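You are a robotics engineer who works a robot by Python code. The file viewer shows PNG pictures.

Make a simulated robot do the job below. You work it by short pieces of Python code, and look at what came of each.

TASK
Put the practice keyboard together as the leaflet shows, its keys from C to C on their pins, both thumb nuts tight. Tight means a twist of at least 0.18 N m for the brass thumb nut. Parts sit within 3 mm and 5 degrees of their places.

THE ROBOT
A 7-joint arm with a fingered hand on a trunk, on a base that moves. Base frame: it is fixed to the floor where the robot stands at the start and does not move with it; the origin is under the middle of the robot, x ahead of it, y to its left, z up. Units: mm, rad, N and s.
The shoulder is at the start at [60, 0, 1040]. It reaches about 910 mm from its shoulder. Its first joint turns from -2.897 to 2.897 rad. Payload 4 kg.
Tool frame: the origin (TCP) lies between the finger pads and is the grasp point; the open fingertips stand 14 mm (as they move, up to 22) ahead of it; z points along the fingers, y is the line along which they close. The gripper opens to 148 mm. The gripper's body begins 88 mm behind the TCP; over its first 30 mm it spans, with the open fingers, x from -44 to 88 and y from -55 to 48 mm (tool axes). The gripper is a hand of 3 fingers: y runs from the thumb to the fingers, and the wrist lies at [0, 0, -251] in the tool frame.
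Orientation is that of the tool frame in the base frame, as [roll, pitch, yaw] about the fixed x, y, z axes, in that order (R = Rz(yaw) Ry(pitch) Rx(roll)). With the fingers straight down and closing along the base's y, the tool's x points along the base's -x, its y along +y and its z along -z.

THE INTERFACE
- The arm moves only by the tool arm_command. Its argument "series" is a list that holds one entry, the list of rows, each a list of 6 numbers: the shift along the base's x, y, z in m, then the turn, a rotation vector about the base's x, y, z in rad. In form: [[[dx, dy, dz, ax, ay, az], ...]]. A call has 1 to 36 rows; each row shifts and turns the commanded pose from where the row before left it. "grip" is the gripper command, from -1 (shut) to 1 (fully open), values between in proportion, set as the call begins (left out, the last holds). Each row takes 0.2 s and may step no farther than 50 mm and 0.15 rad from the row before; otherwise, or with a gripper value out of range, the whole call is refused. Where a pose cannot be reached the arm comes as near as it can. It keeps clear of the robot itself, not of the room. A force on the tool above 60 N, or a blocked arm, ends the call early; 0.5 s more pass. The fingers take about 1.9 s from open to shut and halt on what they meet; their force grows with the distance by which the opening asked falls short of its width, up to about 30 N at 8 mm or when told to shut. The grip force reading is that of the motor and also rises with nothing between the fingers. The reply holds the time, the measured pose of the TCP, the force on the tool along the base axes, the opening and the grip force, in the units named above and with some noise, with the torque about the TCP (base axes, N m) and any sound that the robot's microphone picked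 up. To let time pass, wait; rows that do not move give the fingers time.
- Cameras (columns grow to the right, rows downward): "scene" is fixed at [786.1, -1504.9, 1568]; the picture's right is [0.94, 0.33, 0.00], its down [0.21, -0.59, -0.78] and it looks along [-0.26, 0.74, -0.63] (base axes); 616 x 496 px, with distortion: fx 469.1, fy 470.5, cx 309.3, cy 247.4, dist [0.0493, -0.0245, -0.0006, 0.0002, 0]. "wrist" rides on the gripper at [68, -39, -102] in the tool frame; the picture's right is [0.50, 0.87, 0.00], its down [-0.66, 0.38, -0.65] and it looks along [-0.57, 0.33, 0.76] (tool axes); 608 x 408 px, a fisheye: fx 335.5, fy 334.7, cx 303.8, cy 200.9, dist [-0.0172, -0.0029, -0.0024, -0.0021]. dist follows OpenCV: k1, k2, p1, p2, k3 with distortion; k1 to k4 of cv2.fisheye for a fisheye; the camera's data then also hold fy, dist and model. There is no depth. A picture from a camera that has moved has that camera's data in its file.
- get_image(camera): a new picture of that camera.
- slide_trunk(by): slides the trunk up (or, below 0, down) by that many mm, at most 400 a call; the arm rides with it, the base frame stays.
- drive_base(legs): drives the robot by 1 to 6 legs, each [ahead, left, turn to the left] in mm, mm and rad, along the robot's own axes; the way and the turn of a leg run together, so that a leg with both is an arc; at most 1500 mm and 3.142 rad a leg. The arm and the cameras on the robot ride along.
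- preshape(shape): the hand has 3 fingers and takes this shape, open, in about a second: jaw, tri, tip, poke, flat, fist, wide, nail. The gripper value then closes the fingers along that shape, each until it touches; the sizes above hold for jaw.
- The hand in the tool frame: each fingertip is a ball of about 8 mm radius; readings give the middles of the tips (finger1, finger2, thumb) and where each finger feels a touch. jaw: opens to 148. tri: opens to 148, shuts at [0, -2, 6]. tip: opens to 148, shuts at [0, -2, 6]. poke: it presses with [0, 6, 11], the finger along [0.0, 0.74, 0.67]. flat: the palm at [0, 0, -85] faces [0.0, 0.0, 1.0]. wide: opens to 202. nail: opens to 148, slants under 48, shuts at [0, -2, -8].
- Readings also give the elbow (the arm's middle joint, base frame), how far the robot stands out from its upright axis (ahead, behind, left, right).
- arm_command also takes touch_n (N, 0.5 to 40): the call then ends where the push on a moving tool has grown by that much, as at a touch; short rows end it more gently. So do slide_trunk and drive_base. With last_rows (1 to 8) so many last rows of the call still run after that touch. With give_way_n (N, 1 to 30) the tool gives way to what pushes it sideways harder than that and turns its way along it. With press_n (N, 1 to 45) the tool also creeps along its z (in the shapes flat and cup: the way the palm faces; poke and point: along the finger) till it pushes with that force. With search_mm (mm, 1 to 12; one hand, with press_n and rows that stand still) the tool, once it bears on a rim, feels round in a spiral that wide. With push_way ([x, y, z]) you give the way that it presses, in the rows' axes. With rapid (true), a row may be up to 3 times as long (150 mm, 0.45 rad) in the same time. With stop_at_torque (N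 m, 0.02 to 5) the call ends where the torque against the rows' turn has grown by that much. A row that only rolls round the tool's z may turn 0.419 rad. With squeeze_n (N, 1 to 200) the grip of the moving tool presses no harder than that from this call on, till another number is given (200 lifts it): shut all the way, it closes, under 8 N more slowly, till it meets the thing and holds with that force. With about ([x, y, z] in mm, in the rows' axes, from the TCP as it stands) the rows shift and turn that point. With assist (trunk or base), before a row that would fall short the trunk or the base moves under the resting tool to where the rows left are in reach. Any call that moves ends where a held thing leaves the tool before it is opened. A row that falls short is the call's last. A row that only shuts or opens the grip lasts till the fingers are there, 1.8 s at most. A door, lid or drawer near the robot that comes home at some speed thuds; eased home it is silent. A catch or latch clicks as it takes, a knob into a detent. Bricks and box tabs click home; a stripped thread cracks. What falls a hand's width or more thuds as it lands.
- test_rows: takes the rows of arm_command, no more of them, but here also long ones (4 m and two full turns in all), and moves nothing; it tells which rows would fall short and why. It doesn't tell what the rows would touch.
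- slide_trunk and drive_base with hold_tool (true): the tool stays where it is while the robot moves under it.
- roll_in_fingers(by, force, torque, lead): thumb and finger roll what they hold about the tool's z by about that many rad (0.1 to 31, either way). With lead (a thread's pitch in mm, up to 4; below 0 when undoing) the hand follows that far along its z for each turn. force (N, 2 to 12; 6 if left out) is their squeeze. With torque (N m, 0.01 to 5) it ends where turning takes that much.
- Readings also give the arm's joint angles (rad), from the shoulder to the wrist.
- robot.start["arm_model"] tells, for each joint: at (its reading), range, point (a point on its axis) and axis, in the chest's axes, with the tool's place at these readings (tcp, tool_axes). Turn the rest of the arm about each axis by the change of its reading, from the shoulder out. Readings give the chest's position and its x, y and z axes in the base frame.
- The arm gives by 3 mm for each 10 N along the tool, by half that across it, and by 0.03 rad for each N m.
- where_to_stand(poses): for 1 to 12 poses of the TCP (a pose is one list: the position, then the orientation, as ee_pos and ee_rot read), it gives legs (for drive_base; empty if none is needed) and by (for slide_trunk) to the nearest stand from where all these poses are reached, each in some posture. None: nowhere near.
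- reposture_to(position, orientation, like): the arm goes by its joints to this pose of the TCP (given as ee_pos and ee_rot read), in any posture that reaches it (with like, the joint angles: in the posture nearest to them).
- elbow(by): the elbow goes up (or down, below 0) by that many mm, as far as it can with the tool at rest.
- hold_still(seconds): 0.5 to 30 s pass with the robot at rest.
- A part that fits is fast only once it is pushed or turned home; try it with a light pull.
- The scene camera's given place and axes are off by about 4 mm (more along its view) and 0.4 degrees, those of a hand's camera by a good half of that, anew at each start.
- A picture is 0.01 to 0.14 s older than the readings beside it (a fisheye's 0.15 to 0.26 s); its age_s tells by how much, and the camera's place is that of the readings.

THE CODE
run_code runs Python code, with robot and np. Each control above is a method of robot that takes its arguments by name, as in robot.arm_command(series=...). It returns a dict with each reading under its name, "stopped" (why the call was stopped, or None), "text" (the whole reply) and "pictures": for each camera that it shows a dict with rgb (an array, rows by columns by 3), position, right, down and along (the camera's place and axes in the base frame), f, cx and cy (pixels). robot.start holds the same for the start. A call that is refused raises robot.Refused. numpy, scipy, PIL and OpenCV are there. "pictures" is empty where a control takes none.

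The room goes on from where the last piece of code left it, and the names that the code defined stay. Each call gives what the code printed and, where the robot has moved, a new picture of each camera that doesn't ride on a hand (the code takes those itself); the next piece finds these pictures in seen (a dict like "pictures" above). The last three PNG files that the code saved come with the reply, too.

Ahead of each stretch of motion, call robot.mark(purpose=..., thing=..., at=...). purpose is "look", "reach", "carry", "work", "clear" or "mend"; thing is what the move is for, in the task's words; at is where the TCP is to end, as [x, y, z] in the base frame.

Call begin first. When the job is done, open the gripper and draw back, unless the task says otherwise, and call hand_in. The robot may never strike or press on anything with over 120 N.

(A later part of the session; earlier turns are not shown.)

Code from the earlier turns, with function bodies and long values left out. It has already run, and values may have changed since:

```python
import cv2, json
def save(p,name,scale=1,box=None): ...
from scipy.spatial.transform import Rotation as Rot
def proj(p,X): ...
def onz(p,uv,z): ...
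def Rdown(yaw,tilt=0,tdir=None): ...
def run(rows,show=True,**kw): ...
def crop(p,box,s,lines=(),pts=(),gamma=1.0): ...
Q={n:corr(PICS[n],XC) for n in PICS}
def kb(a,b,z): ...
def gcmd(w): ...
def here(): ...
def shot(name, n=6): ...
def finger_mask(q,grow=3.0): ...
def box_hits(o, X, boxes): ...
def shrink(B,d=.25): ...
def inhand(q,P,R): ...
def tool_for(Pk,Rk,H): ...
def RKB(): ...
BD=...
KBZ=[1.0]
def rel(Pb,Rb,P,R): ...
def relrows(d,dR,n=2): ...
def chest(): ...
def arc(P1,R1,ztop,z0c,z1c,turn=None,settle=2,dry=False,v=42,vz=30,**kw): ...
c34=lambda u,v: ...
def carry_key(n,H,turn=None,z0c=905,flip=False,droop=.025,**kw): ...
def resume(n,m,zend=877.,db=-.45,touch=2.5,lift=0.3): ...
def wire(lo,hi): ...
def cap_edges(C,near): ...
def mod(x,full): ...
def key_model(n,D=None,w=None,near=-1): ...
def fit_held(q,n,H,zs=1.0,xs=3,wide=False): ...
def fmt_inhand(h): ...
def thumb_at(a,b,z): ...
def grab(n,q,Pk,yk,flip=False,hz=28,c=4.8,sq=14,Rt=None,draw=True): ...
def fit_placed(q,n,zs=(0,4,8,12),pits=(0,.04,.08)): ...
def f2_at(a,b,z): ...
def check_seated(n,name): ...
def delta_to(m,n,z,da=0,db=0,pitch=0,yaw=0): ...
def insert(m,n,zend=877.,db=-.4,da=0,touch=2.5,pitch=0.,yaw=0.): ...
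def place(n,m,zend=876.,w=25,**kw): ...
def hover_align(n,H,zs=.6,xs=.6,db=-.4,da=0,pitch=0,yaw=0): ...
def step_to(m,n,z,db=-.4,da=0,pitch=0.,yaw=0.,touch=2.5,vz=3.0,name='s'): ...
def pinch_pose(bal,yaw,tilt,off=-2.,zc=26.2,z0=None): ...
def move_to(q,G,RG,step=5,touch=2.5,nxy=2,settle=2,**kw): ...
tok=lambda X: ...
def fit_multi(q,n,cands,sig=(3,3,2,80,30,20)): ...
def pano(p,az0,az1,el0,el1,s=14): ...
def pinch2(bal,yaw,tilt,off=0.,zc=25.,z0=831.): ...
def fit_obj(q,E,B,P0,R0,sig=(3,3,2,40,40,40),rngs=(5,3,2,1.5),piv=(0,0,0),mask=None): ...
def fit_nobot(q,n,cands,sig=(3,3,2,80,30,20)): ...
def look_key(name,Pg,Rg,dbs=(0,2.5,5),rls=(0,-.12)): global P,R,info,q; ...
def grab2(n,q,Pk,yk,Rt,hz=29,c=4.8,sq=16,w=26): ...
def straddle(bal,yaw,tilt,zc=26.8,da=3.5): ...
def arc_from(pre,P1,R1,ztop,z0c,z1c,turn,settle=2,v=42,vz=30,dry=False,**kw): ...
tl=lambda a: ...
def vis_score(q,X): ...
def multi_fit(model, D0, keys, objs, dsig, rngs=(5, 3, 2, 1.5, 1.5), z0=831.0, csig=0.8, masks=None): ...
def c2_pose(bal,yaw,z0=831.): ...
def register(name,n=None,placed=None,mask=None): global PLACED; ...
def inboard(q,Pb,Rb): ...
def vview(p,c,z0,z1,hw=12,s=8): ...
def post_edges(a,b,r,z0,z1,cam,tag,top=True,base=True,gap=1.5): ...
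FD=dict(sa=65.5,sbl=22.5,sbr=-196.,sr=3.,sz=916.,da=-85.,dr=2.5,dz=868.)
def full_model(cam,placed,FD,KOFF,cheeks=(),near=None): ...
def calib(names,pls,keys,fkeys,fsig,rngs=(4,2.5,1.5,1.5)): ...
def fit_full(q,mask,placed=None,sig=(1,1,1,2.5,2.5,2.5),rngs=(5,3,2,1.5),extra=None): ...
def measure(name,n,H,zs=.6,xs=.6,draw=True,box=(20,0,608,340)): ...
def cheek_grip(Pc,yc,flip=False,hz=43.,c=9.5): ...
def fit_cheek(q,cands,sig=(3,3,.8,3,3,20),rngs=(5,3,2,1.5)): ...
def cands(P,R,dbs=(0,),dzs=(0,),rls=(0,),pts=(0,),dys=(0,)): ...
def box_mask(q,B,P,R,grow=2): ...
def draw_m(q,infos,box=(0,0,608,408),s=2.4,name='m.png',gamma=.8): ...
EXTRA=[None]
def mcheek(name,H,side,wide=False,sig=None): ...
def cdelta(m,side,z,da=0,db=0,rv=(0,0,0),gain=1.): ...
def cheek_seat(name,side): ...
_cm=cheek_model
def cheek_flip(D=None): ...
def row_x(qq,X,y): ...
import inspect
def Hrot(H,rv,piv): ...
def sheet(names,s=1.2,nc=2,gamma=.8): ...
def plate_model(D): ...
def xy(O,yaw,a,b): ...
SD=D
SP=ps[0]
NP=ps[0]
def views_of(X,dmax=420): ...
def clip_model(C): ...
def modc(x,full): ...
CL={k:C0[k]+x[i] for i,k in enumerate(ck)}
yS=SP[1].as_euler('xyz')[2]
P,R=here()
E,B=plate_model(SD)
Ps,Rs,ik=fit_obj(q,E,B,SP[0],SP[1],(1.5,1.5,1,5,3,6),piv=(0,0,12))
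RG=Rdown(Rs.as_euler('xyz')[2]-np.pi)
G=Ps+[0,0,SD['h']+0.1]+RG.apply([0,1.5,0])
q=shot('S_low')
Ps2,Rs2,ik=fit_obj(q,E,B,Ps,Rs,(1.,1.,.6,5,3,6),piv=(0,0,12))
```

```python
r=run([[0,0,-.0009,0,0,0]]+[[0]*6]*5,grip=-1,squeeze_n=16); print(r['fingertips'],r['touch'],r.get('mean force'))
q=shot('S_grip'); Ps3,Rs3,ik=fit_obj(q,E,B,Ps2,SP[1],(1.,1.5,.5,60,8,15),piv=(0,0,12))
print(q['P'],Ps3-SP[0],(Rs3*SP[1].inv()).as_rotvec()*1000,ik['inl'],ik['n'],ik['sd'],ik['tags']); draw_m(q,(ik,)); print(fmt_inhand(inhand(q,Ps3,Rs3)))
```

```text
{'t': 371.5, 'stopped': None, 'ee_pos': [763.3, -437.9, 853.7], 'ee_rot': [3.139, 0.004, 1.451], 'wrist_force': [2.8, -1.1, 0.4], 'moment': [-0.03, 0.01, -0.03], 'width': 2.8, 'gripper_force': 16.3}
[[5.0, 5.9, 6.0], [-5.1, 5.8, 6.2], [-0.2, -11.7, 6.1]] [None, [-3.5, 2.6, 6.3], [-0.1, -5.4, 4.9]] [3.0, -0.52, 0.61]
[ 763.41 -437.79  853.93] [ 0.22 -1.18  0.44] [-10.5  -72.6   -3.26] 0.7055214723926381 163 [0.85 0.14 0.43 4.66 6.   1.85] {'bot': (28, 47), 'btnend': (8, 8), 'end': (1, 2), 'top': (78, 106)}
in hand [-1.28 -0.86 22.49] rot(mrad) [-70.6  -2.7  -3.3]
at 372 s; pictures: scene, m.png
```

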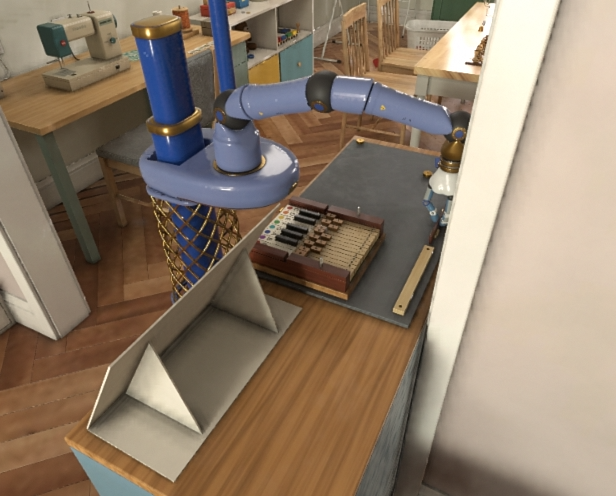

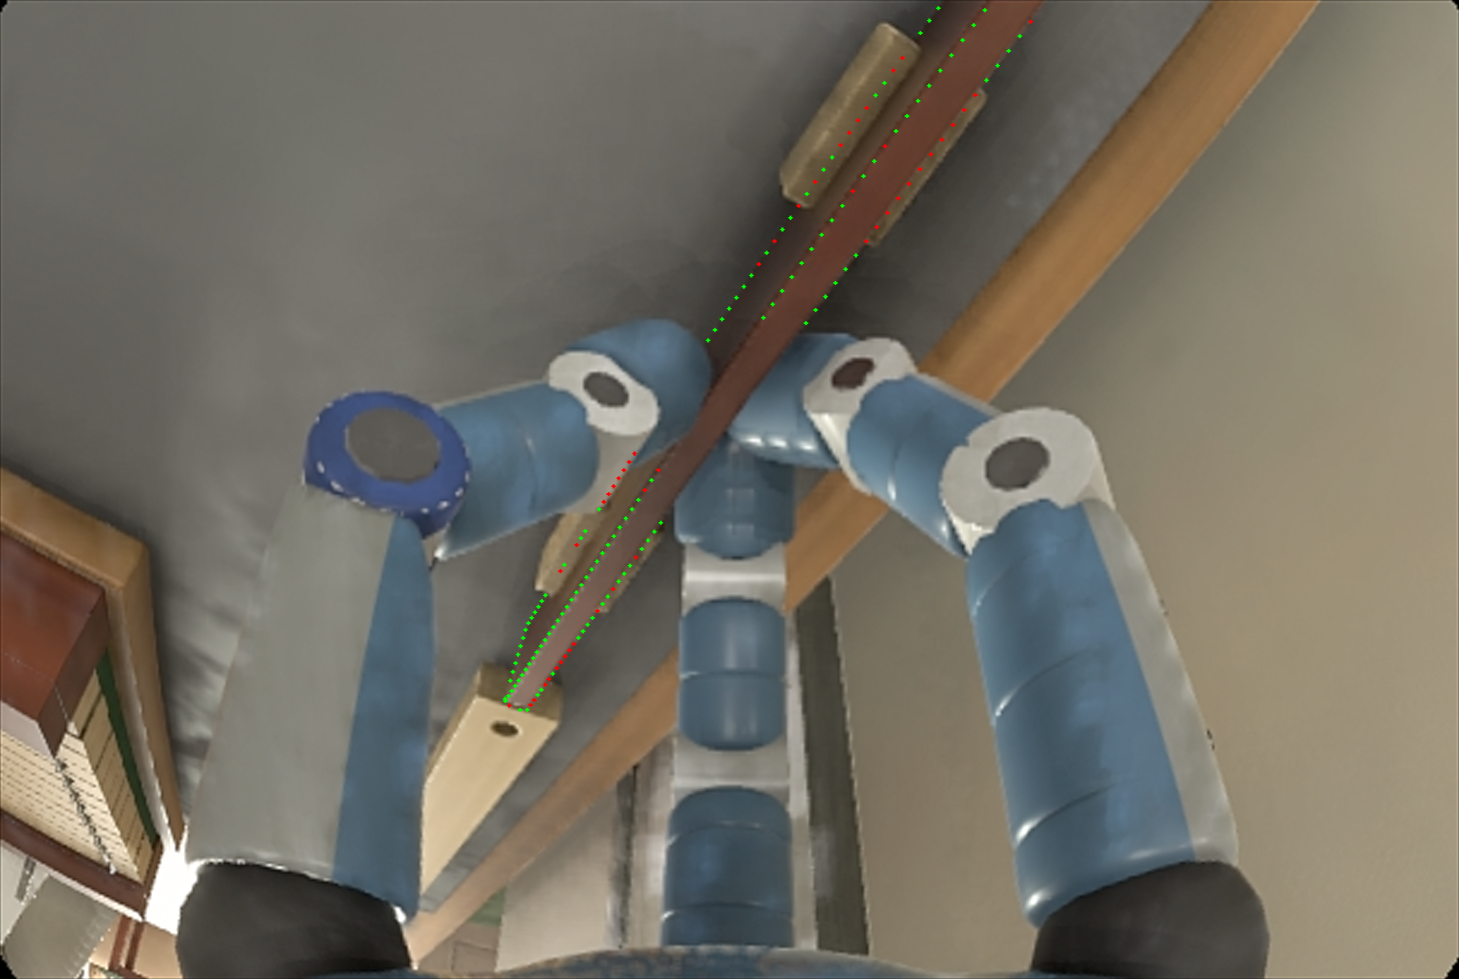

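```python
robot.mark(purpose="mend",thing="key slip",at=[float(v) for v in q['P']+[1,0,3]])
r=run([[0]*6,[0.0010,-.0001,.0022,0,0,0]]+[[0]*6]*3,grip=gcmd(13)); print(r['fingertips'],r.get('touch'),r.get('mean force'))
q=shot('S_low2'); Ps4,Rs4,ik=fit_obj(q,E,B,Ps2,SP[1],(1.,1.5,.5,40,3,15),piv=(0,0,12))
print(q['P'],Ps4-SP[0],(Rs4*SP[1].inv()).as_rotvec()*1000,ik['inl'],ik['n'],ik['sd'],ik['tags']); draw_m(q,(ik,)); print(fmt_inhand(inhand(q,Ps4,Rs4)))
def flow(qa,qb,X):
    # camera shift from static features: template tracking at the projections of X
    out=[]
    for x in X:
        uv=proj(qa,np.array([x],float))[0]; u,v=int(round(uv[0])),int(round(uv[1])); ga=cv2.cvtColor(qa['rgb'],cv2.COLOR_RGB2GRAY); gb=cv2.cvtColor(qb['rgb'],cv2.COLOR_RGB2GRAY)
        p1,st,err=cv2.calcOpticalFlowPyrLK(ga,gb,np.float32([[uv]]),None,winSize=(15,15),maxLevel=2); out.append((uv,p1[0,0]))
    return out
X=[onz(Q['S_low'],np.array(uv),z) for uv,z in [((507/2.4,722/2.4),841.5),((795/2.4,195/2.4),841),((885/2.4,35/2.4),841),((140/2.4,545/2.4),849.5),((60/2.4,740/2.4),893.5),((830/2.4,570/2.4),790)][:5]]
X=np.array([np.ravel(x)[:3] for x in X]); print(X)
from scipy.optimize import least_squares
for nb in ['S_grip','S_low2']:
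    qa=Q['S_low']; fl=flow(qa,Q[nb],X); U=np.array([f[1] for f in fl])
    s=least_squares(lambda y:np.r_[(proj(qa,qa['position']+Rot.from_rotvec(y[3:]/1000).apply(X-qa['position'])-y[:3])-U).ravel()/.15,y[3:]/1.5],np.zeros(6)); print(nb,'real shift',s.x,'read',Q[nb]['P']-qa['P'],s.fun[:10].round(1))
```

```text
{'t': 373.1, 'stopped': None, 'ee_pos': [764.0, -438.5, 856.7], 'ee_rot': [3.14, 0.004, 1.451], 'wrist_force': [0.0, -0.6, 0.5], 'moment': [0.02, -0.01, 0.06], 'width': 14.3, 'gripper_force': 0.0}
[[13.2, 8.2, 6.5], [-13.2, 6.7, 6.2], [0.1, -13.3, 5.8]] None [-0.1, -0.3, -0.18]
[ 764.21 -437.96  856.85] [ 0.43 -0.95  0.31] [ -8.16 -68.06  -2.82] 0.7151162790697675 172 [0.71 0.13 0.4  4.08 2.84 1.04] {'bot': (30, 46), 'btnend': (7, 9), 'end': (2, 2), 'top': (84, 115)}
in hand [-0.96 -1.45 25.54] rot(mrad) [-67.6  -3.4  -3.2]
[[ 752.51 -568.22  841.5 ]
 [ 761.3  -402.36  841.  ]
 [ 762.14 -373.33  841.  ]
 [ 646.62 -529.6   849.5 ]
 [ 632.56 -568.05  893.5 ]]
S_grip real shift [ 0.61 -0.77 -1.97 -1.45 -0.34  1.54] read [-0.39 -0.22 -2.89] [ 0.7 -1.2  2.8  2.2 -2.3 -1.2 -1.1 -0.  -0.6 -0.2]
S_low2 real shift [ 0.93 -0.41  1.26 -3.24  1.88  0.32] read [ 0.41 -0.39  0.04] [-0.6 -2.   4.7  5.8 -3.7 -4.6  1.1  0.6 -1.5 -0.7]
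at 373 s; pictures: scene, m.png
```

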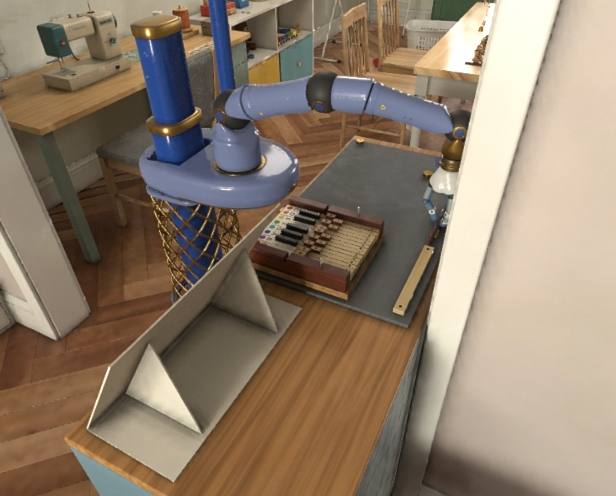

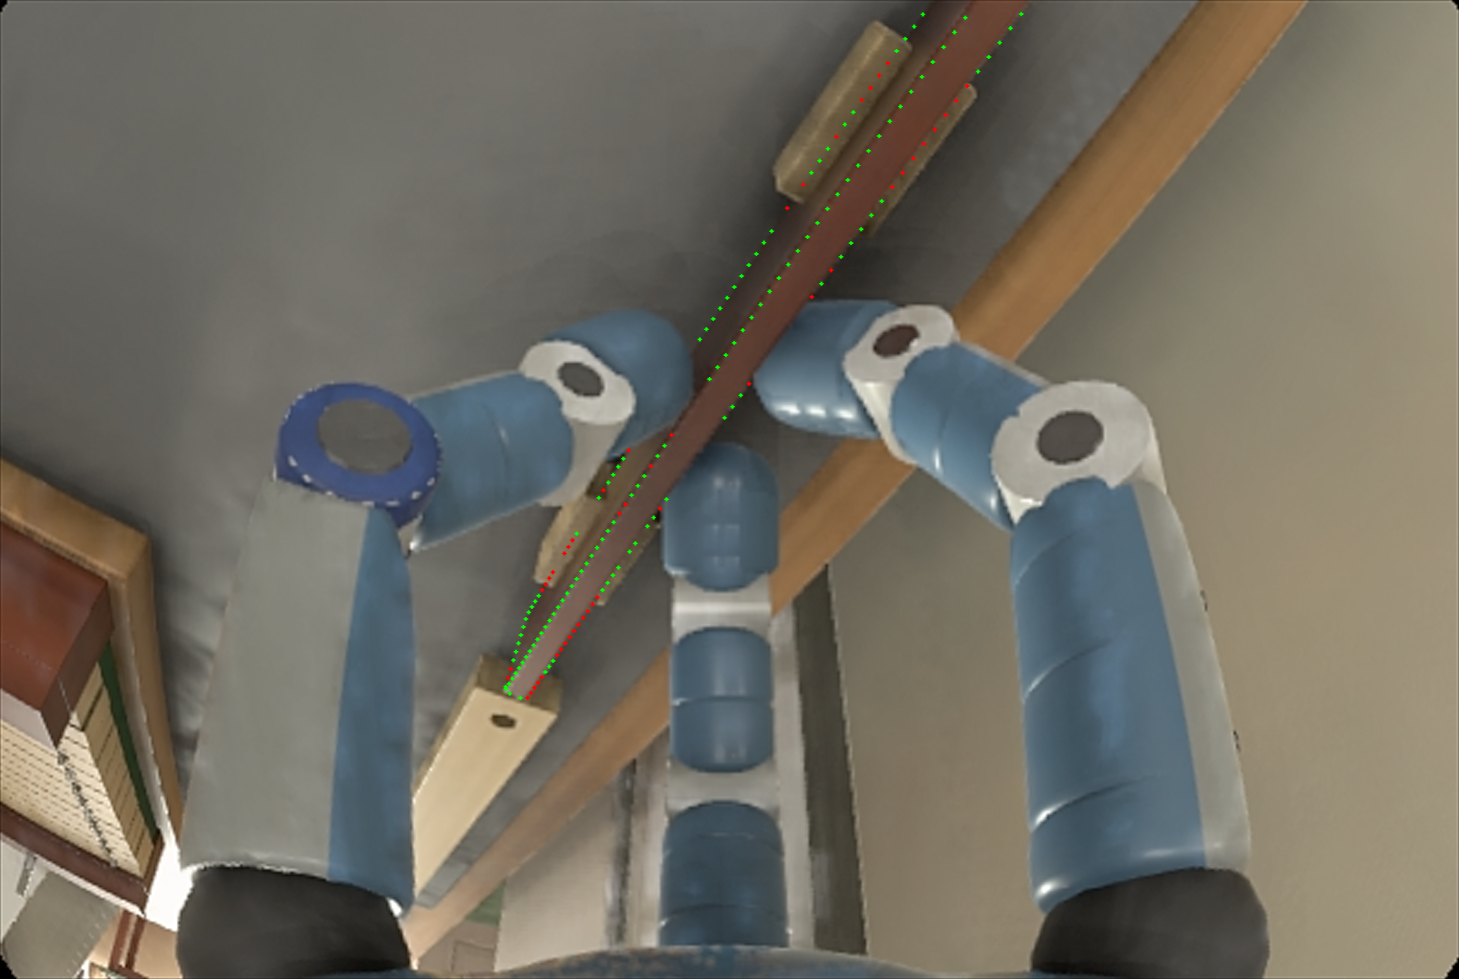

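```python
robot.mark(purpose="reach",thing="key slip",at=[float(v) for v in q['P']])
r=run([[0]*6]*5,grip=-1,squeeze_n=16); print(r['fingertips'],r['touch'],r.get('mean force'))
q=shot('S_grip2'); Ps3,Rs3,ik=fit_obj(q,E,B,Ps4,Rs4,(1.,1.5,.5,60,3,15),piv=(0,0,12))
print(q['P'],Ps3-SP[0],(Rs3*SP[1].inv()).as_rotvec()*1000,ik['inl'],ik['n'],ik['sd'],ik['tags']); draw_m(q,(ik,)); HS=inhand(q,Ps3,Rs3); print(fmt_inhand(HS))
```

```text
{'t': 374.5, 'stopped': None, 'ee_pos': [765.9, -439.0, 855.9], 'ee_rot': [3.139, 0.004, 1.451], 'wrist_force': [2.5, -0.1, 0.2], 'moment': [0.01, -0.03, 0.04], 'width': 4.9, 'gripper_force': 16.0}
[[4.8, 3.9, 5.5], [-6.2, 3.5, 6.1], [-0.6, -12.0, 4.9]] [None, None, [-0.3, -6.7, 4.5]] [1.36, -0.03, 0.1]
[ 765.81 -438.41  856.17] [ 1.28 -0.91  0.15] [ -7.16 -61.18  -2.54] 0.7396449704142012 169 [0.84 0.11 0.44 4.03 2.88 0.95] {'bot': (38, 47), 'btnend': (7, 9), 'end': (0, 2), 'top': (80, 111)}
in hand [-0.54 -2.26 25.02] rot(mrad) [-60.4  -4.7  -3.4]
at 375 s; pictures: scene, m.png
```

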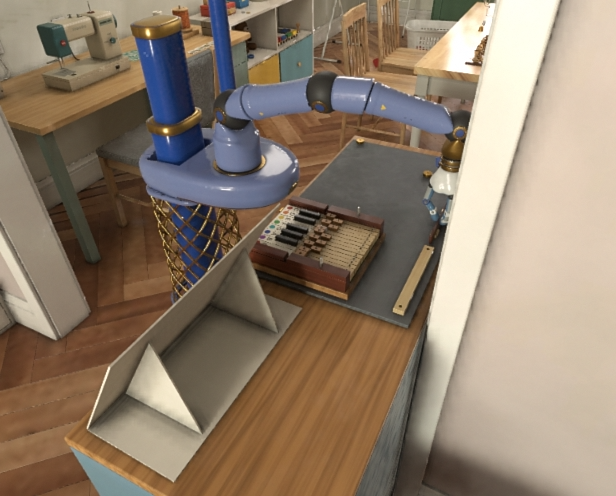

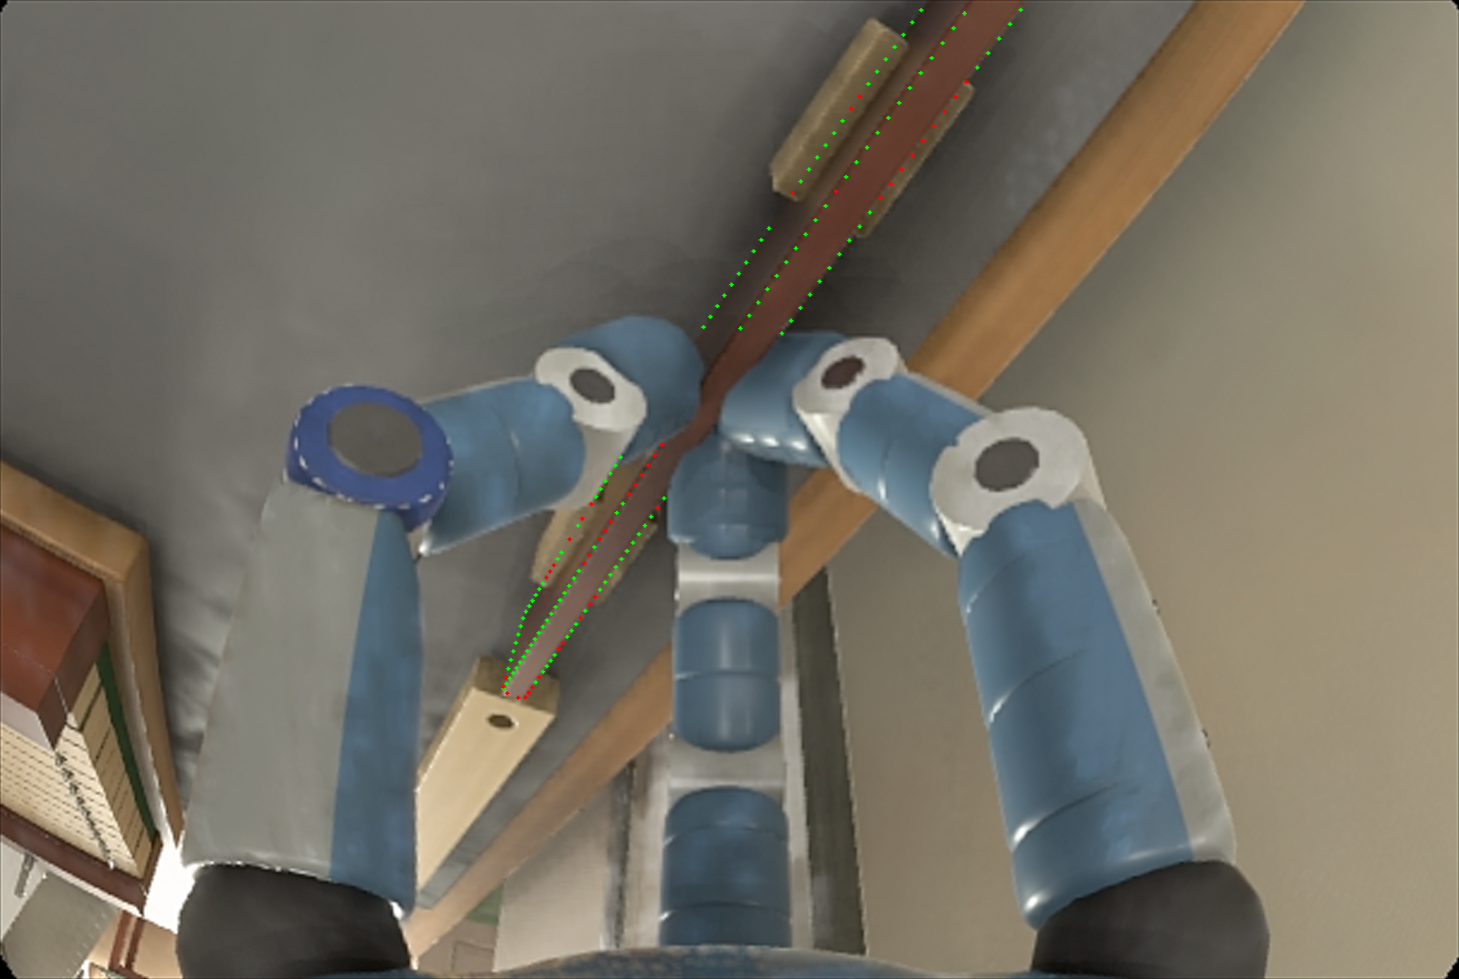

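```python
robot.mark(purpose="carry",thing="key slip",at=[float(v) for v in kb(CL['ac'],CL['bc'],886)])
r=run([[0,0,.002,0,0,0],[0,0,.004,0,0,0]]+[[0]*6]*3); print(r['fingertips'],r['touch'],r.get('mean force'))
def pcands(P0,R0,rls=(0,),pts=(0,),yws=(0,),piv=(0,0,20)):
    piv=np.array(piv,float); out=[]
    for a in rls:
        for b in pts:
            for c in yws:
                R=R0*Rot.from_rotvec([a,b,c]); out.append((P0+R0.apply(piv)-R.apply(piv),R))
    return out
def fit_plate(q,D,cs,sig,piv,rngs=(5,3,2,1.5)):
    E,B=plate_model(D); return max((fit_obj(q,E,B,P0,R0,sig,rngs,piv=piv) for P0,R0 in cs),key=lambda t:t[2]['score'])
q=shot('S_lift'); P0=q['P']+q['R'].apply(HS[0]); R0=q['R']*HS[1]
P,R,ik=fit_plate(q,SD,pcands(P0,R0,(-.08,0,.08),(0,),(-.02,0,.02)),(.5,1,.5,80,20,30),(0,0,20))
print(q['P'],P-SP[0],ik['inl'],ik['n'],ik['sd'],ik['tags']); draw_m(q,(ik,)); H=inhand(q,P,R); print(fmt_inhand(H))
```

```text
{'t': 375.6, 'stopped': None, 'ee_pos': [764.0, -439.3, 862.8], 'ee_rot': [3.139, 0.004, 1.451], 'wrist_force': [2.1, 0.4, 1.0], 'moment': [-0.02, -0.04, 0.0], 'width': 4.5, 'gripper_force': 16.2}
[[5.3, 5.7, 6.3], [-5.8, 4.3, 6.2], [-0.6, -12.0, 4.9]] [None, None, [-0.7, -7.2, 5.0]] [1.83, 0.18, -0.34]
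[ 764.47 -438.93  862.88] [ 0.37 -1.79  7.11] 0.672514619883041 171 [0.49 0.09 0.44 3.52 6.4  1.43] {'bot': (33, 52), 'btnend': (7, 7), 'end': (2, 2), 'top': (73, 110)}
in hand [-0.86 -1.82 24.78] rot(mrad) [-69.6   5.9  -6.5]
at 376 s; pictures: scene, m.png
```

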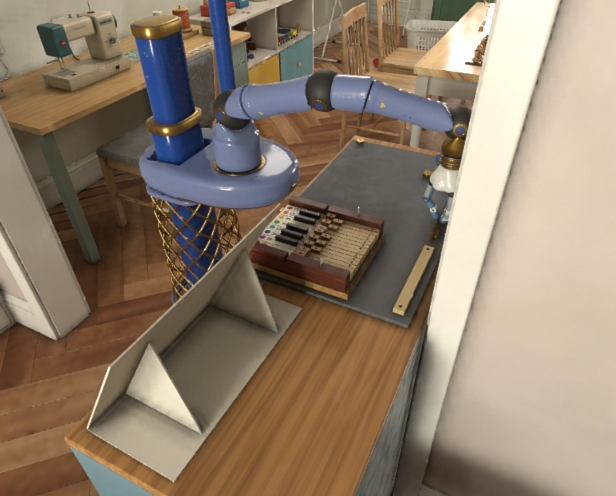

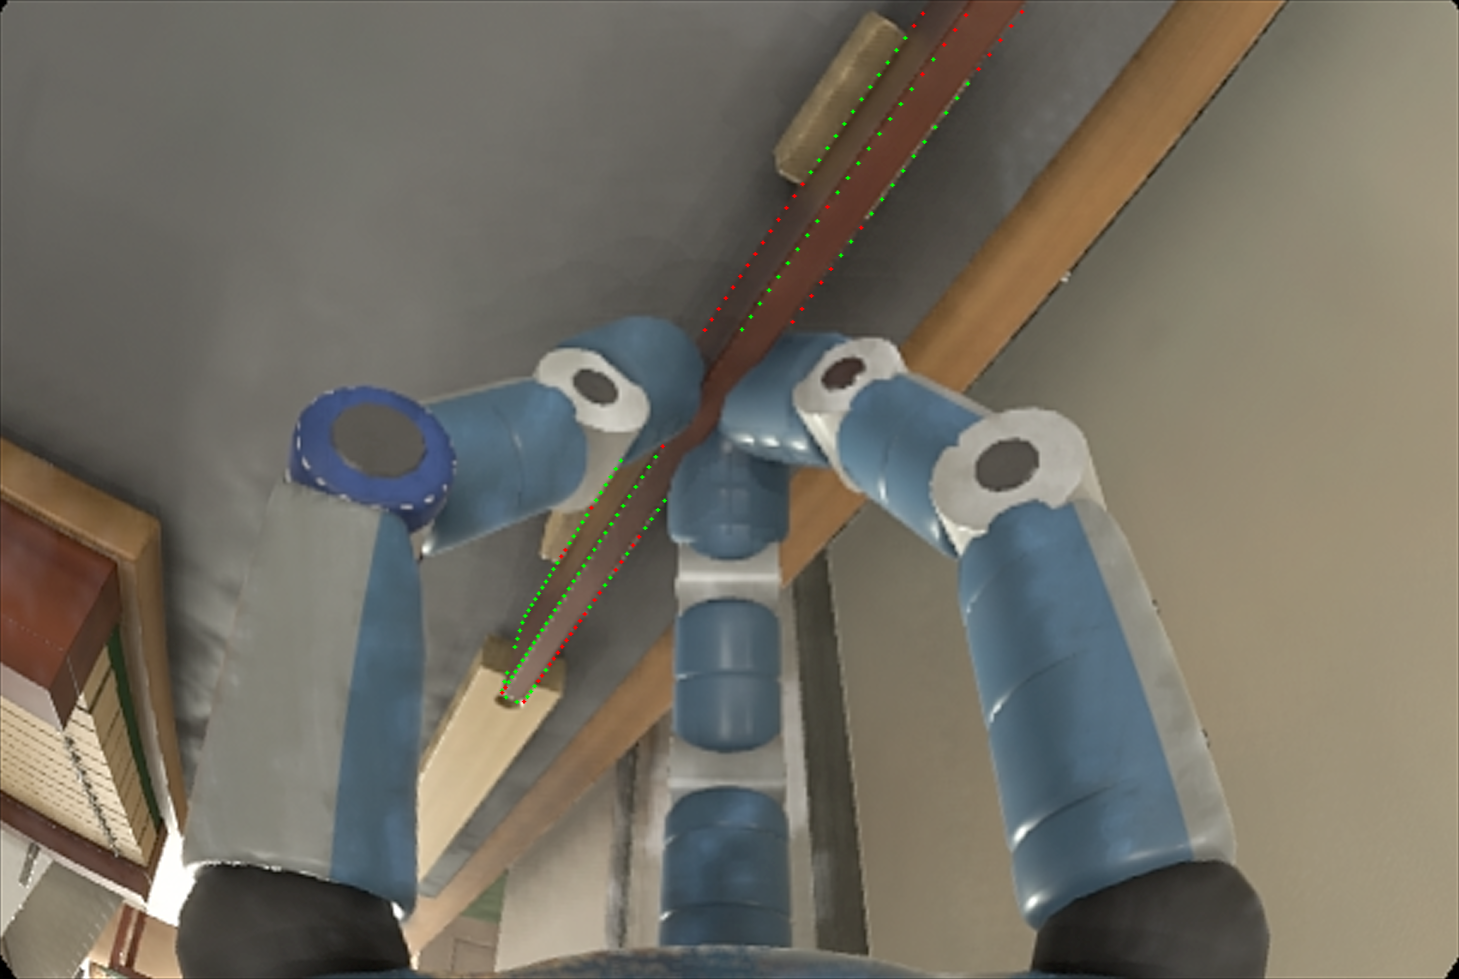

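```python
r=run([[0,0,.004,0,0,0],[0,0,.006,0,0,0],[0,0,.006,0,0,0]]+[[0]*6]*4); print(r['fingertips'],r['touch'],r.get('mean force'))
q=shot('S_lift2'); P0=q['P']+q['R'].apply(H[0]); R0=q['R']*H[1]
P,R,ik=fit_plate(q,SD,pcands(P0,R0,(-.08,0,.08,.16),(0,),(-.04,-.02,0,.02,.04)),(.5,1,.5,80,20,30),(0,0,20))
print(q['P'],P-SP[0],ik['inl'],ik['n'],ik['sd'],ik['tags']); draw_m(q,(ik,)); H=inhand(q,P,R); print(fmt_inhand(H))
```

```text
{'t': 377.1, 'stopped': None, 'ee_pos': [763.3, -438.8, 880.1], 'ee_rot': [3.14, 0.004, 1.451], 'wrist_force': [-0.2, -1.1, -1.4], 'moment': [-0.01, 0.01, -0.01], 'width': 4.5, 'gripper_force': 16.0}
[[5.4, 3.4, 6.4], [-5.8, 3.8, 4.4], [-0.6, -12.0, 4.9]] [None, None, [0.4, -6.7, 5.6]] [0.04, -0.14, -0.08]
[ 763.94 -438.21  880.55] [-0.86 -1.02 24.63] 0.7225433526011561 173 [0.49 0.16 0.45 3.51 6.88 2.06] {'bot': (43, 51), 'btnend': (9, 9), 'end': (0, 2), 'top': (73, 111)}
in hand [-0.9  -2.47 24.92] rot(mrad) [-56.2   7.3  -4.6]
at 377 s; pictures: scene, m.png
```

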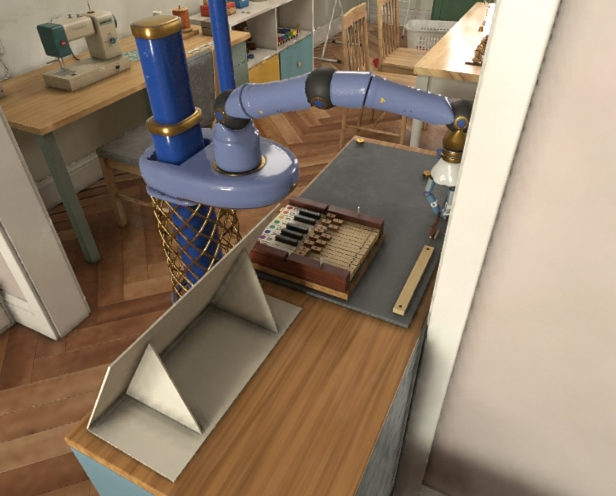

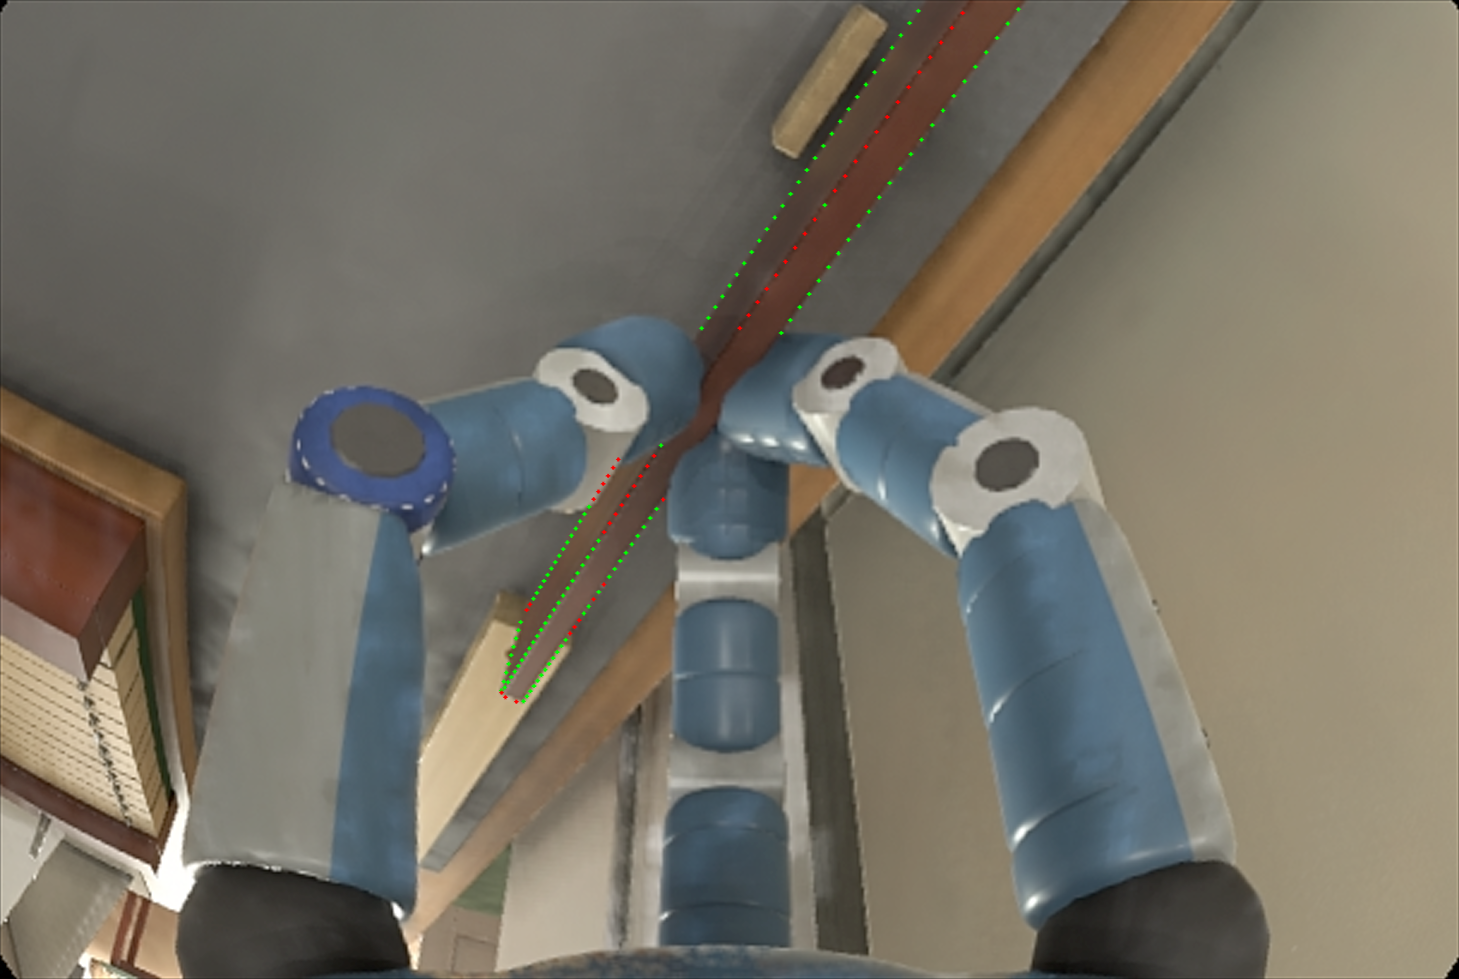

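```python
HS=H
RPL=RKB()*Rot.from_euler('z',np.pi/2)
Pt,Rt=tool_for(kb(CL['ac']-.5,CL['bc'],871+KBZ[0]),RPL,HS); print(Pt,Rt.as_euler('xyz'))
robot.mark(purpose="carry",thing="key slip",at=[float(v) for v in Pt-[0,0,11]])
r=arc(Pt,Rt,962,900,955,settle=4,v=38)
def extra_all(E,B,cam):
    E=list(E); B=list(B)
    for sd in 'lr':
        p,r=CSM[sd]; Ec,Bc=_cm(None)
        for lo,hi in Bc:
            c=p+(np.array(lo)+hi)/2; hf=(np.array(hi)-lo)/2; B.append((tuple(c-hf),tuple(c+hf)))
    Ec,Bc=clip_model(CL)
    if CLIPS[0]: E+=[e for e in Ec if e[1][2]>850 or e[2][2]>850]
    return E,B+Bc
CSM={s:(np.array([FD['sa'],FD['sb'+s],BD['zb']]),None) for s in 'lr'}; CLIPS=[True]; EXTRA[0]=extra_all
def mplate(name,D,H,tgt,sig=(.4,.6,.4,20,8,15),pts=(0,),rls=(0,),yws=(0,)):
    q=shot(name) if name not in Q else Q[name]; P0=q['P']+q['R'].apply(H[0]); R0=q['R']*H[1]; piv=(0,0,D['h']-5)
    P,R,ik=fit_plate(q,D,pcands(P0,R0,rls,pts,yws,piv),sig,piv,rngs=(3,2,1.5))
    H2=inhand(q,P,R); Pb,Rb,ib=fit_full(q,finger_mask(q)|box_mask(q,plate_model(D)[1],P,R),extra=EXTRA[0])
    p,r=rel(Pb,Rb,P,R); l=D['L']/2
    print(fmt_inhand(H2),'inl %.2f/%d'%(ik['inl'],ik['n']),'sd',np.round(ik['sd'],2),'board %.2f/%d'%(ib['inl'],ib['n']),ib['x'],ib['sd'])
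    eL=p+r.apply([l,0,0])-[tgt[0],tgt[1]+l,0]; eR=p+r.apply([-l,0,0])-[tgt[0],tgt[1]-l,0]
    print(' left end',eL,'right end',eR,'rot(a,b,z)',(r*Rot.from_euler('z',-np.pi/2)).as_rotvec()*1000); draw_m(q,(ik,ib))
    return dict(q=q,H=H2,P=P,R=R,Pb=Pb,Rb=Rb,p=p,r=r,ik=ik,ib=ib,eL=eL,eR=eR,tgt=tgt)
def pdelta(m,z,da=0,db=0,rv=(0,0,0)):
    Pk=m['Pb']+m['Rb'].apply([m['tgt'][0]+da,m['tgt'][1]+db,z-860]); Rk=m['Rb']*Rot.from_rotvec(rv)*Rot.from_euler('z',np.pi/2)
    Pt,Rt=tool_for(Pk,Rk,m['H']); return Pt-m['q']['P'],Rt*m['q']['R'].inv()
m=mplate('S_hov',SD,HS,(CL['ac'],CL['bc']),pts=(-.015,0,.015))
```

```text
[ 353.46 -634.78  897.04] [-3.09 -0.01  1.46]
{'t': 382.2, 'stopped': None, 'ee_pos': [353.7, -634.3, 895.5], 'ee_rot': [-3.084, -0.009, 1.454], 'wrist_force': [-0.1, -0.3, -0.7], 'moment': [-0.02, -0.01, -0.02], 'width': 4.7, 'gripper_force': 16.3}
rows 25 err [ 1.06  0.4  -1.28] [ 1.3  0.2 -1.2] j [1.382, 0.291, 0.702, 2.161, -0.295, 0.829, -0.483] tips [[5.8, 4.0, 5.2], [-5.3, 4.4, 5.0], [0.1, -12.1, 5.8]] [None, None, [-0.1, -6.8, 5.1]]
in hand [-1.06 -2.79 24.97] rot(mrad) [-34.7  12.3  -5.3] inl 0.65/164 sd [0.38 0.09 0.35 3.93 4.83 1.33] board 0.60/402 [ 0.92 -0.6   0.77  0.21 -1.45  0.17] [0.1  0.16 0.19 1.12 0.69 0.65]
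 left end [ -0.85   0.82 868.51] right end [ -1.17   0.82 869.28] rot(a,b,z) [-4.14 23.23 -1.79]
at 382 s; pictures: scene, m.png
```

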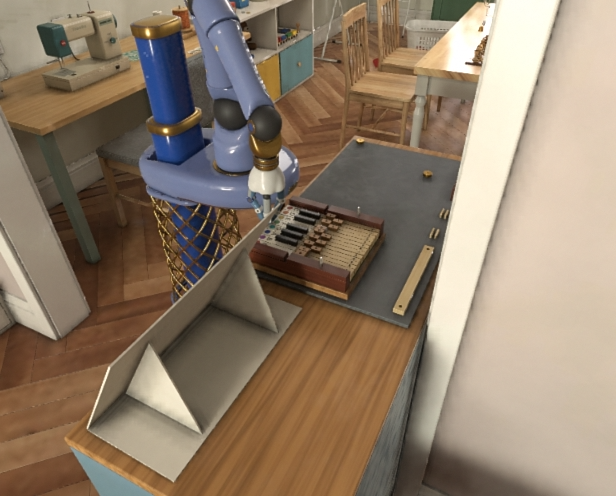

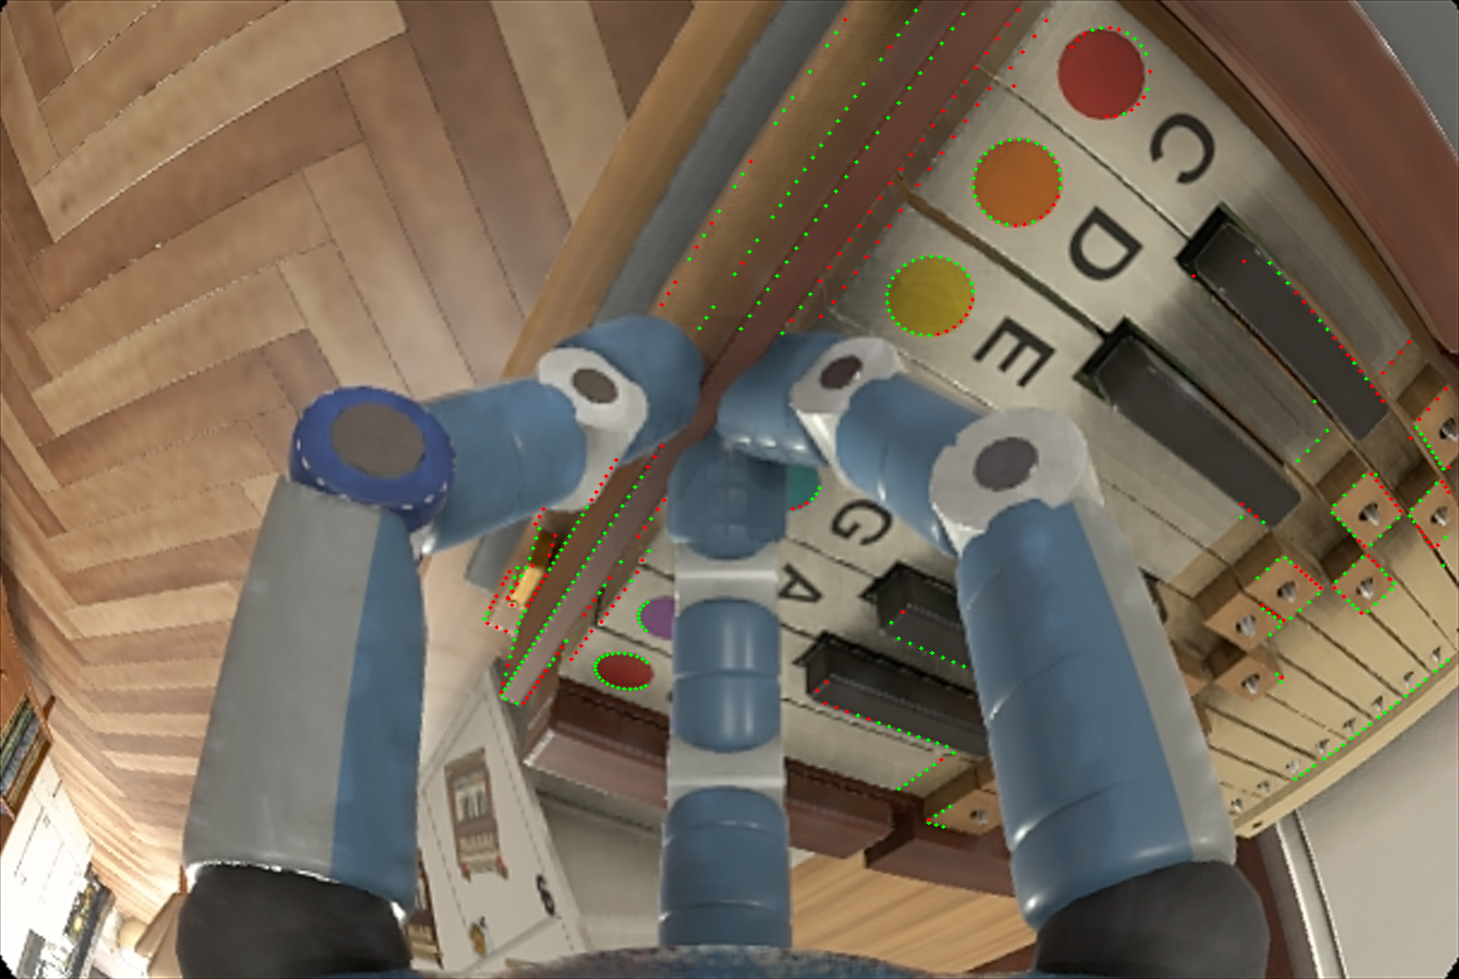

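```python
q=Q['S_hov']
def wire(q,E,P,R,col,B=None):
    L=[]
    for e in E:
        if e[0]!='s': continue
        X=np.linspace(e[1],e[2],40); vis=np.ones(40,bool) if B is None else ~box_hits(R.inv().apply(q['position']-P),X,shrink(B))
        if vis.sum()>1: L.append((proj(q,P+R.apply(X[vis])),col))
    return L
E,B=plate_model(SD); Ec,Bc=clip_model(CL); Pb0=m['Pb']-m['Rb'].apply([0,0,860])
P0=q['P']+q['R'].apply(HS[0]); R0=q['R']*HS[1]
Lw=wire(q,E,P0,R0,(0,255,0),B)+wire(q,Ec,Pb0,m['Rb'],(0,255,255),Bc)
a=crop(q,(190,195,290,305),7,gamma=.7); b=crop(q,(190,195,290,305),7,lines=Lw,gamma=.7); save(np.hstack([a,b]),'a.png')
a=crop(q,(270,0,450,150),4,gamma=.7); b=crop(q,(270,0,450,150),4,lines=Lw,gamma=.7); c=crop(Q['S_lift2'],(270,0,450,150),4,gamma=.7); d=crop(Q['S_lift2'],(270,0,450,150),4,lines=Lw,gamma=.7); save(np.vstack([np.hstack([a,b]),np.hstack([c,d])]),'b.png')
```

```text
at 382 s; pictures: a.png, b.png
```

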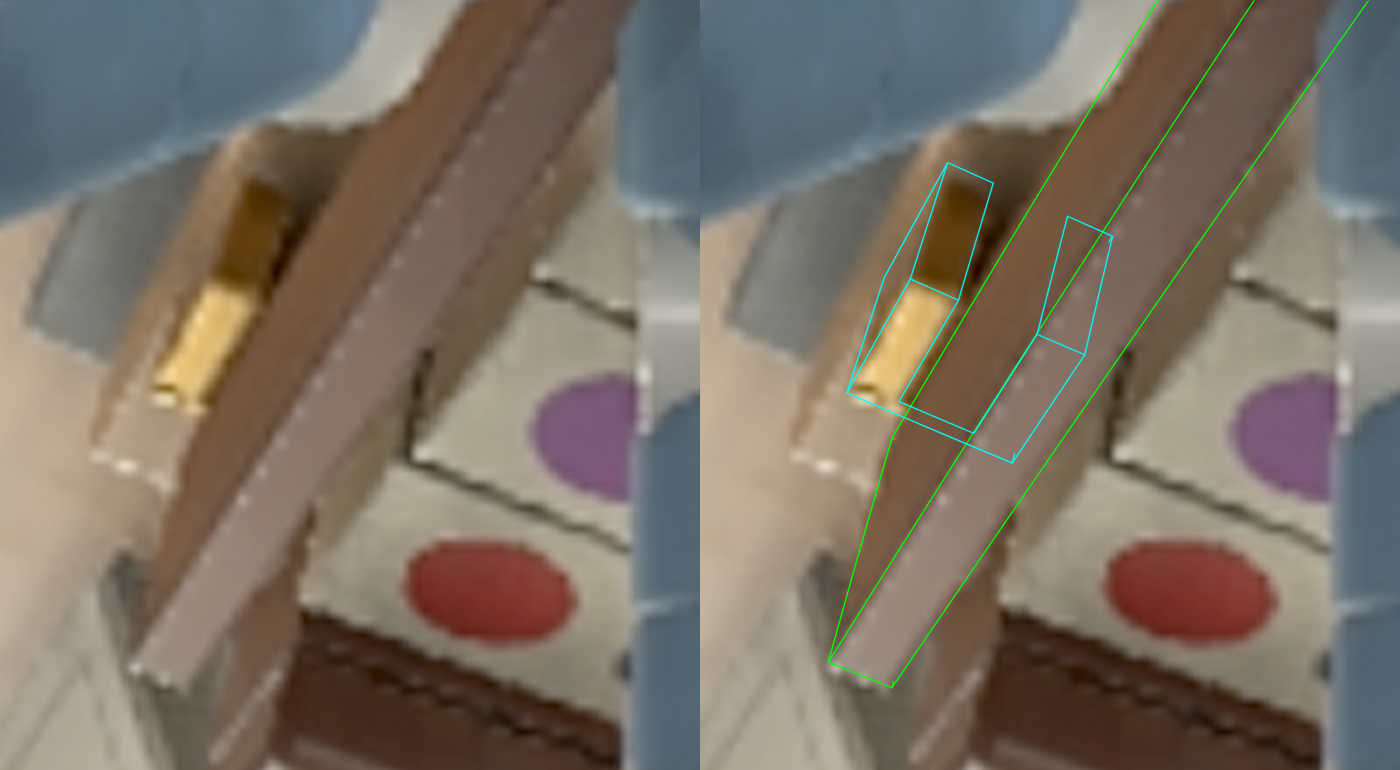

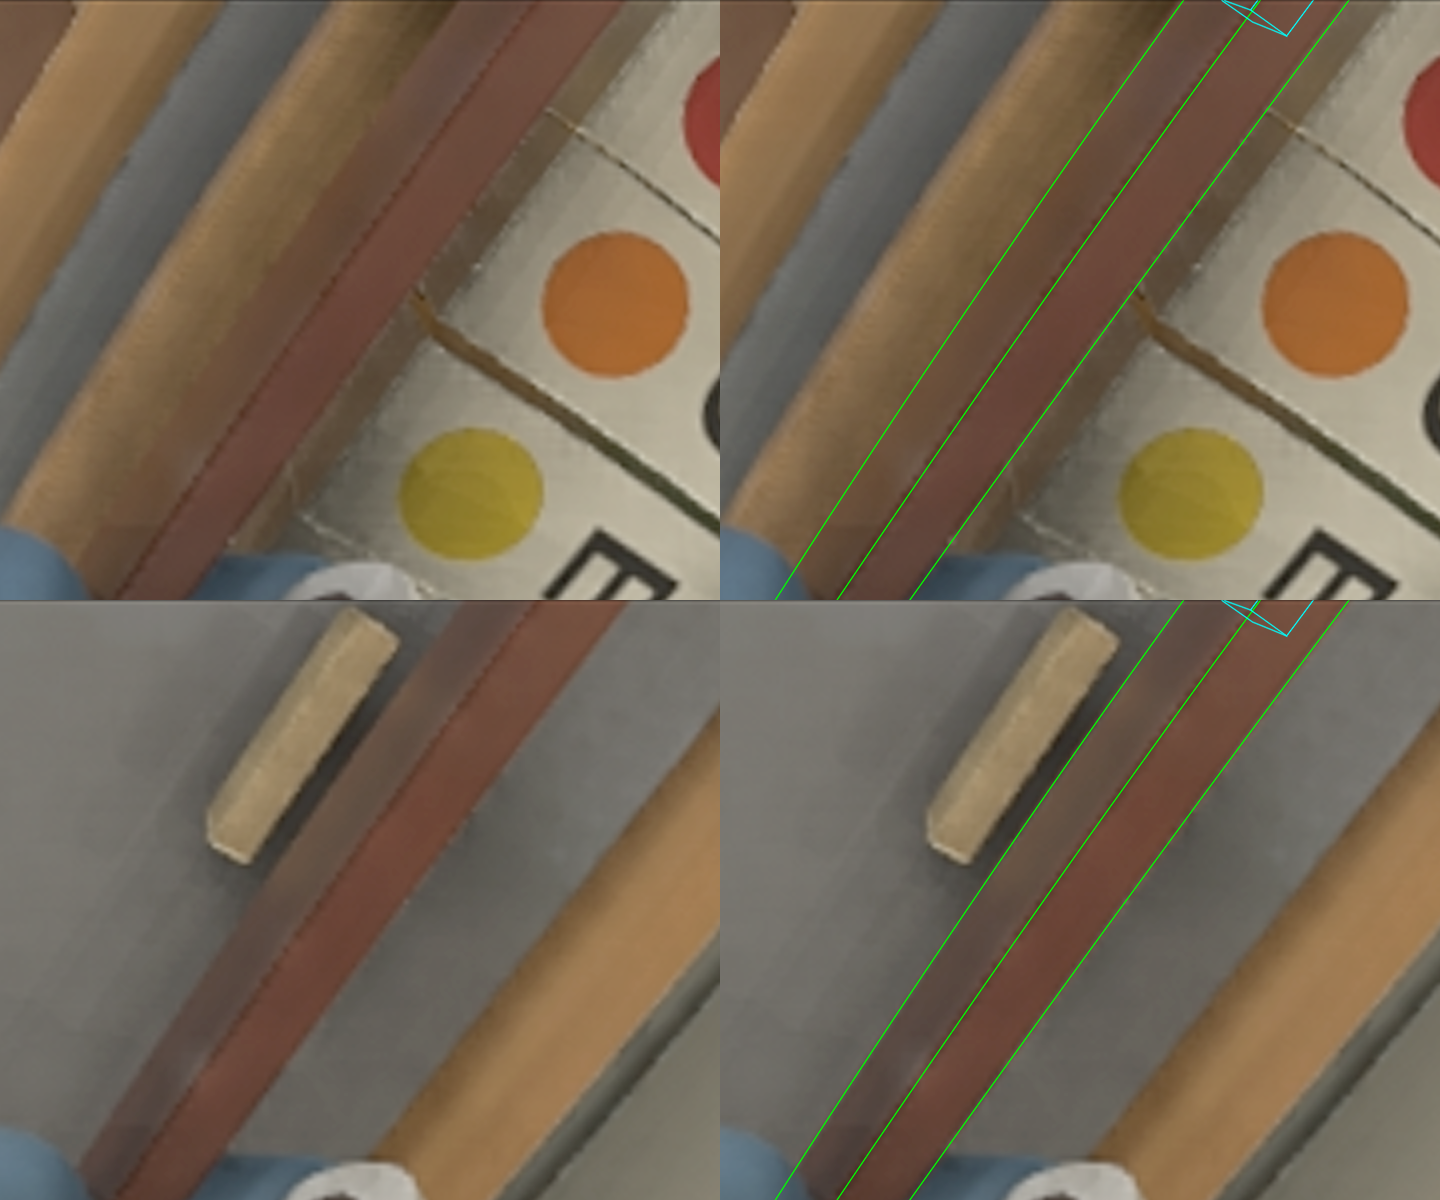

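```python
HS=Hrot(HS,(.008,.002,0),(0,0,20)); print(fmt_inhand(HS))
m=mplate('S_hov',SD,HS,(CL['ac'],CL['bc']),sig=(.1,.3,.1,4,2,3))
d,dR=pdelta(m,865.8,da=0.1,db=-.1); print(d,dR.as_rotvec()); d[:2]*=.7
r=run(relrows(d,dR,2)+[[0]*6]*4,touch_n=3); print(r.get('mean force'),r['fingertips'])
m=mplate('S_s1',SD,HS,(CL['ac'],CL['bc']),sig=(.1,.3,.1,6,4,4))
```

```text
in hand [-0.94 -2.63 24.92] rot(mrad) [-48.2   9.2  -4.7]
in hand [-0.96 -2.68 24.92] rot(mrad) [-43.9  10.   -3.6] inl 0.52/166 sd [0.1  0.05 0.1  3.03 1.9  0.88] board 0.60/402 [ 0.92 -0.6   0.77  0.21 -1.45  0.17] [0.1  0.16 0.19 1.12 0.69 0.65]
 left end [ -0.88   0.92 868.77] right end [ -0.92   0.92 869.11] rot(a,b,z) [-1.81 14.06 -0.22]
[ 0.52 -1.14 -3.08] [ 0.   -0.01  0.  ]
{'t': 383.6, 'stopped': None, 'ee_pos': [355.4, -636.6, 892.6], 'ee_rot': [-3.091, -0.014, 1.453], 'wrist_force': [0.4, 0.0, 0.2], 'moment': [-0.01, 0.01, 0.0], 'width': 4.7, 'gripper_force': 15.4}
[-0.49, 0.16, -0.08] [[5.8, 4.0, 5.2], [-5.3, 4.4, 5.0], [0.1, -12.1, 5.8]]
in hand [-0.98 -2.8  24.92] rot(mrad) [-39.   11.2  -5.1] inl 0.64/166 sd [0.1  0.05 0.1  3.58 3.25 1.06] board 0.61/404 [ 1.17 -0.66  0.6   0.49 -0.68 -0.01] [0.1  0.16 0.19 1.14 0.72 0.62]
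 left end [ -0.39  -0.63 866.36] right end [ -0.7   -0.63 866.23] rot(a,b,z) [ 0.72 11.27 -1.67]
at 384 s; pictures: scene, m.png
```

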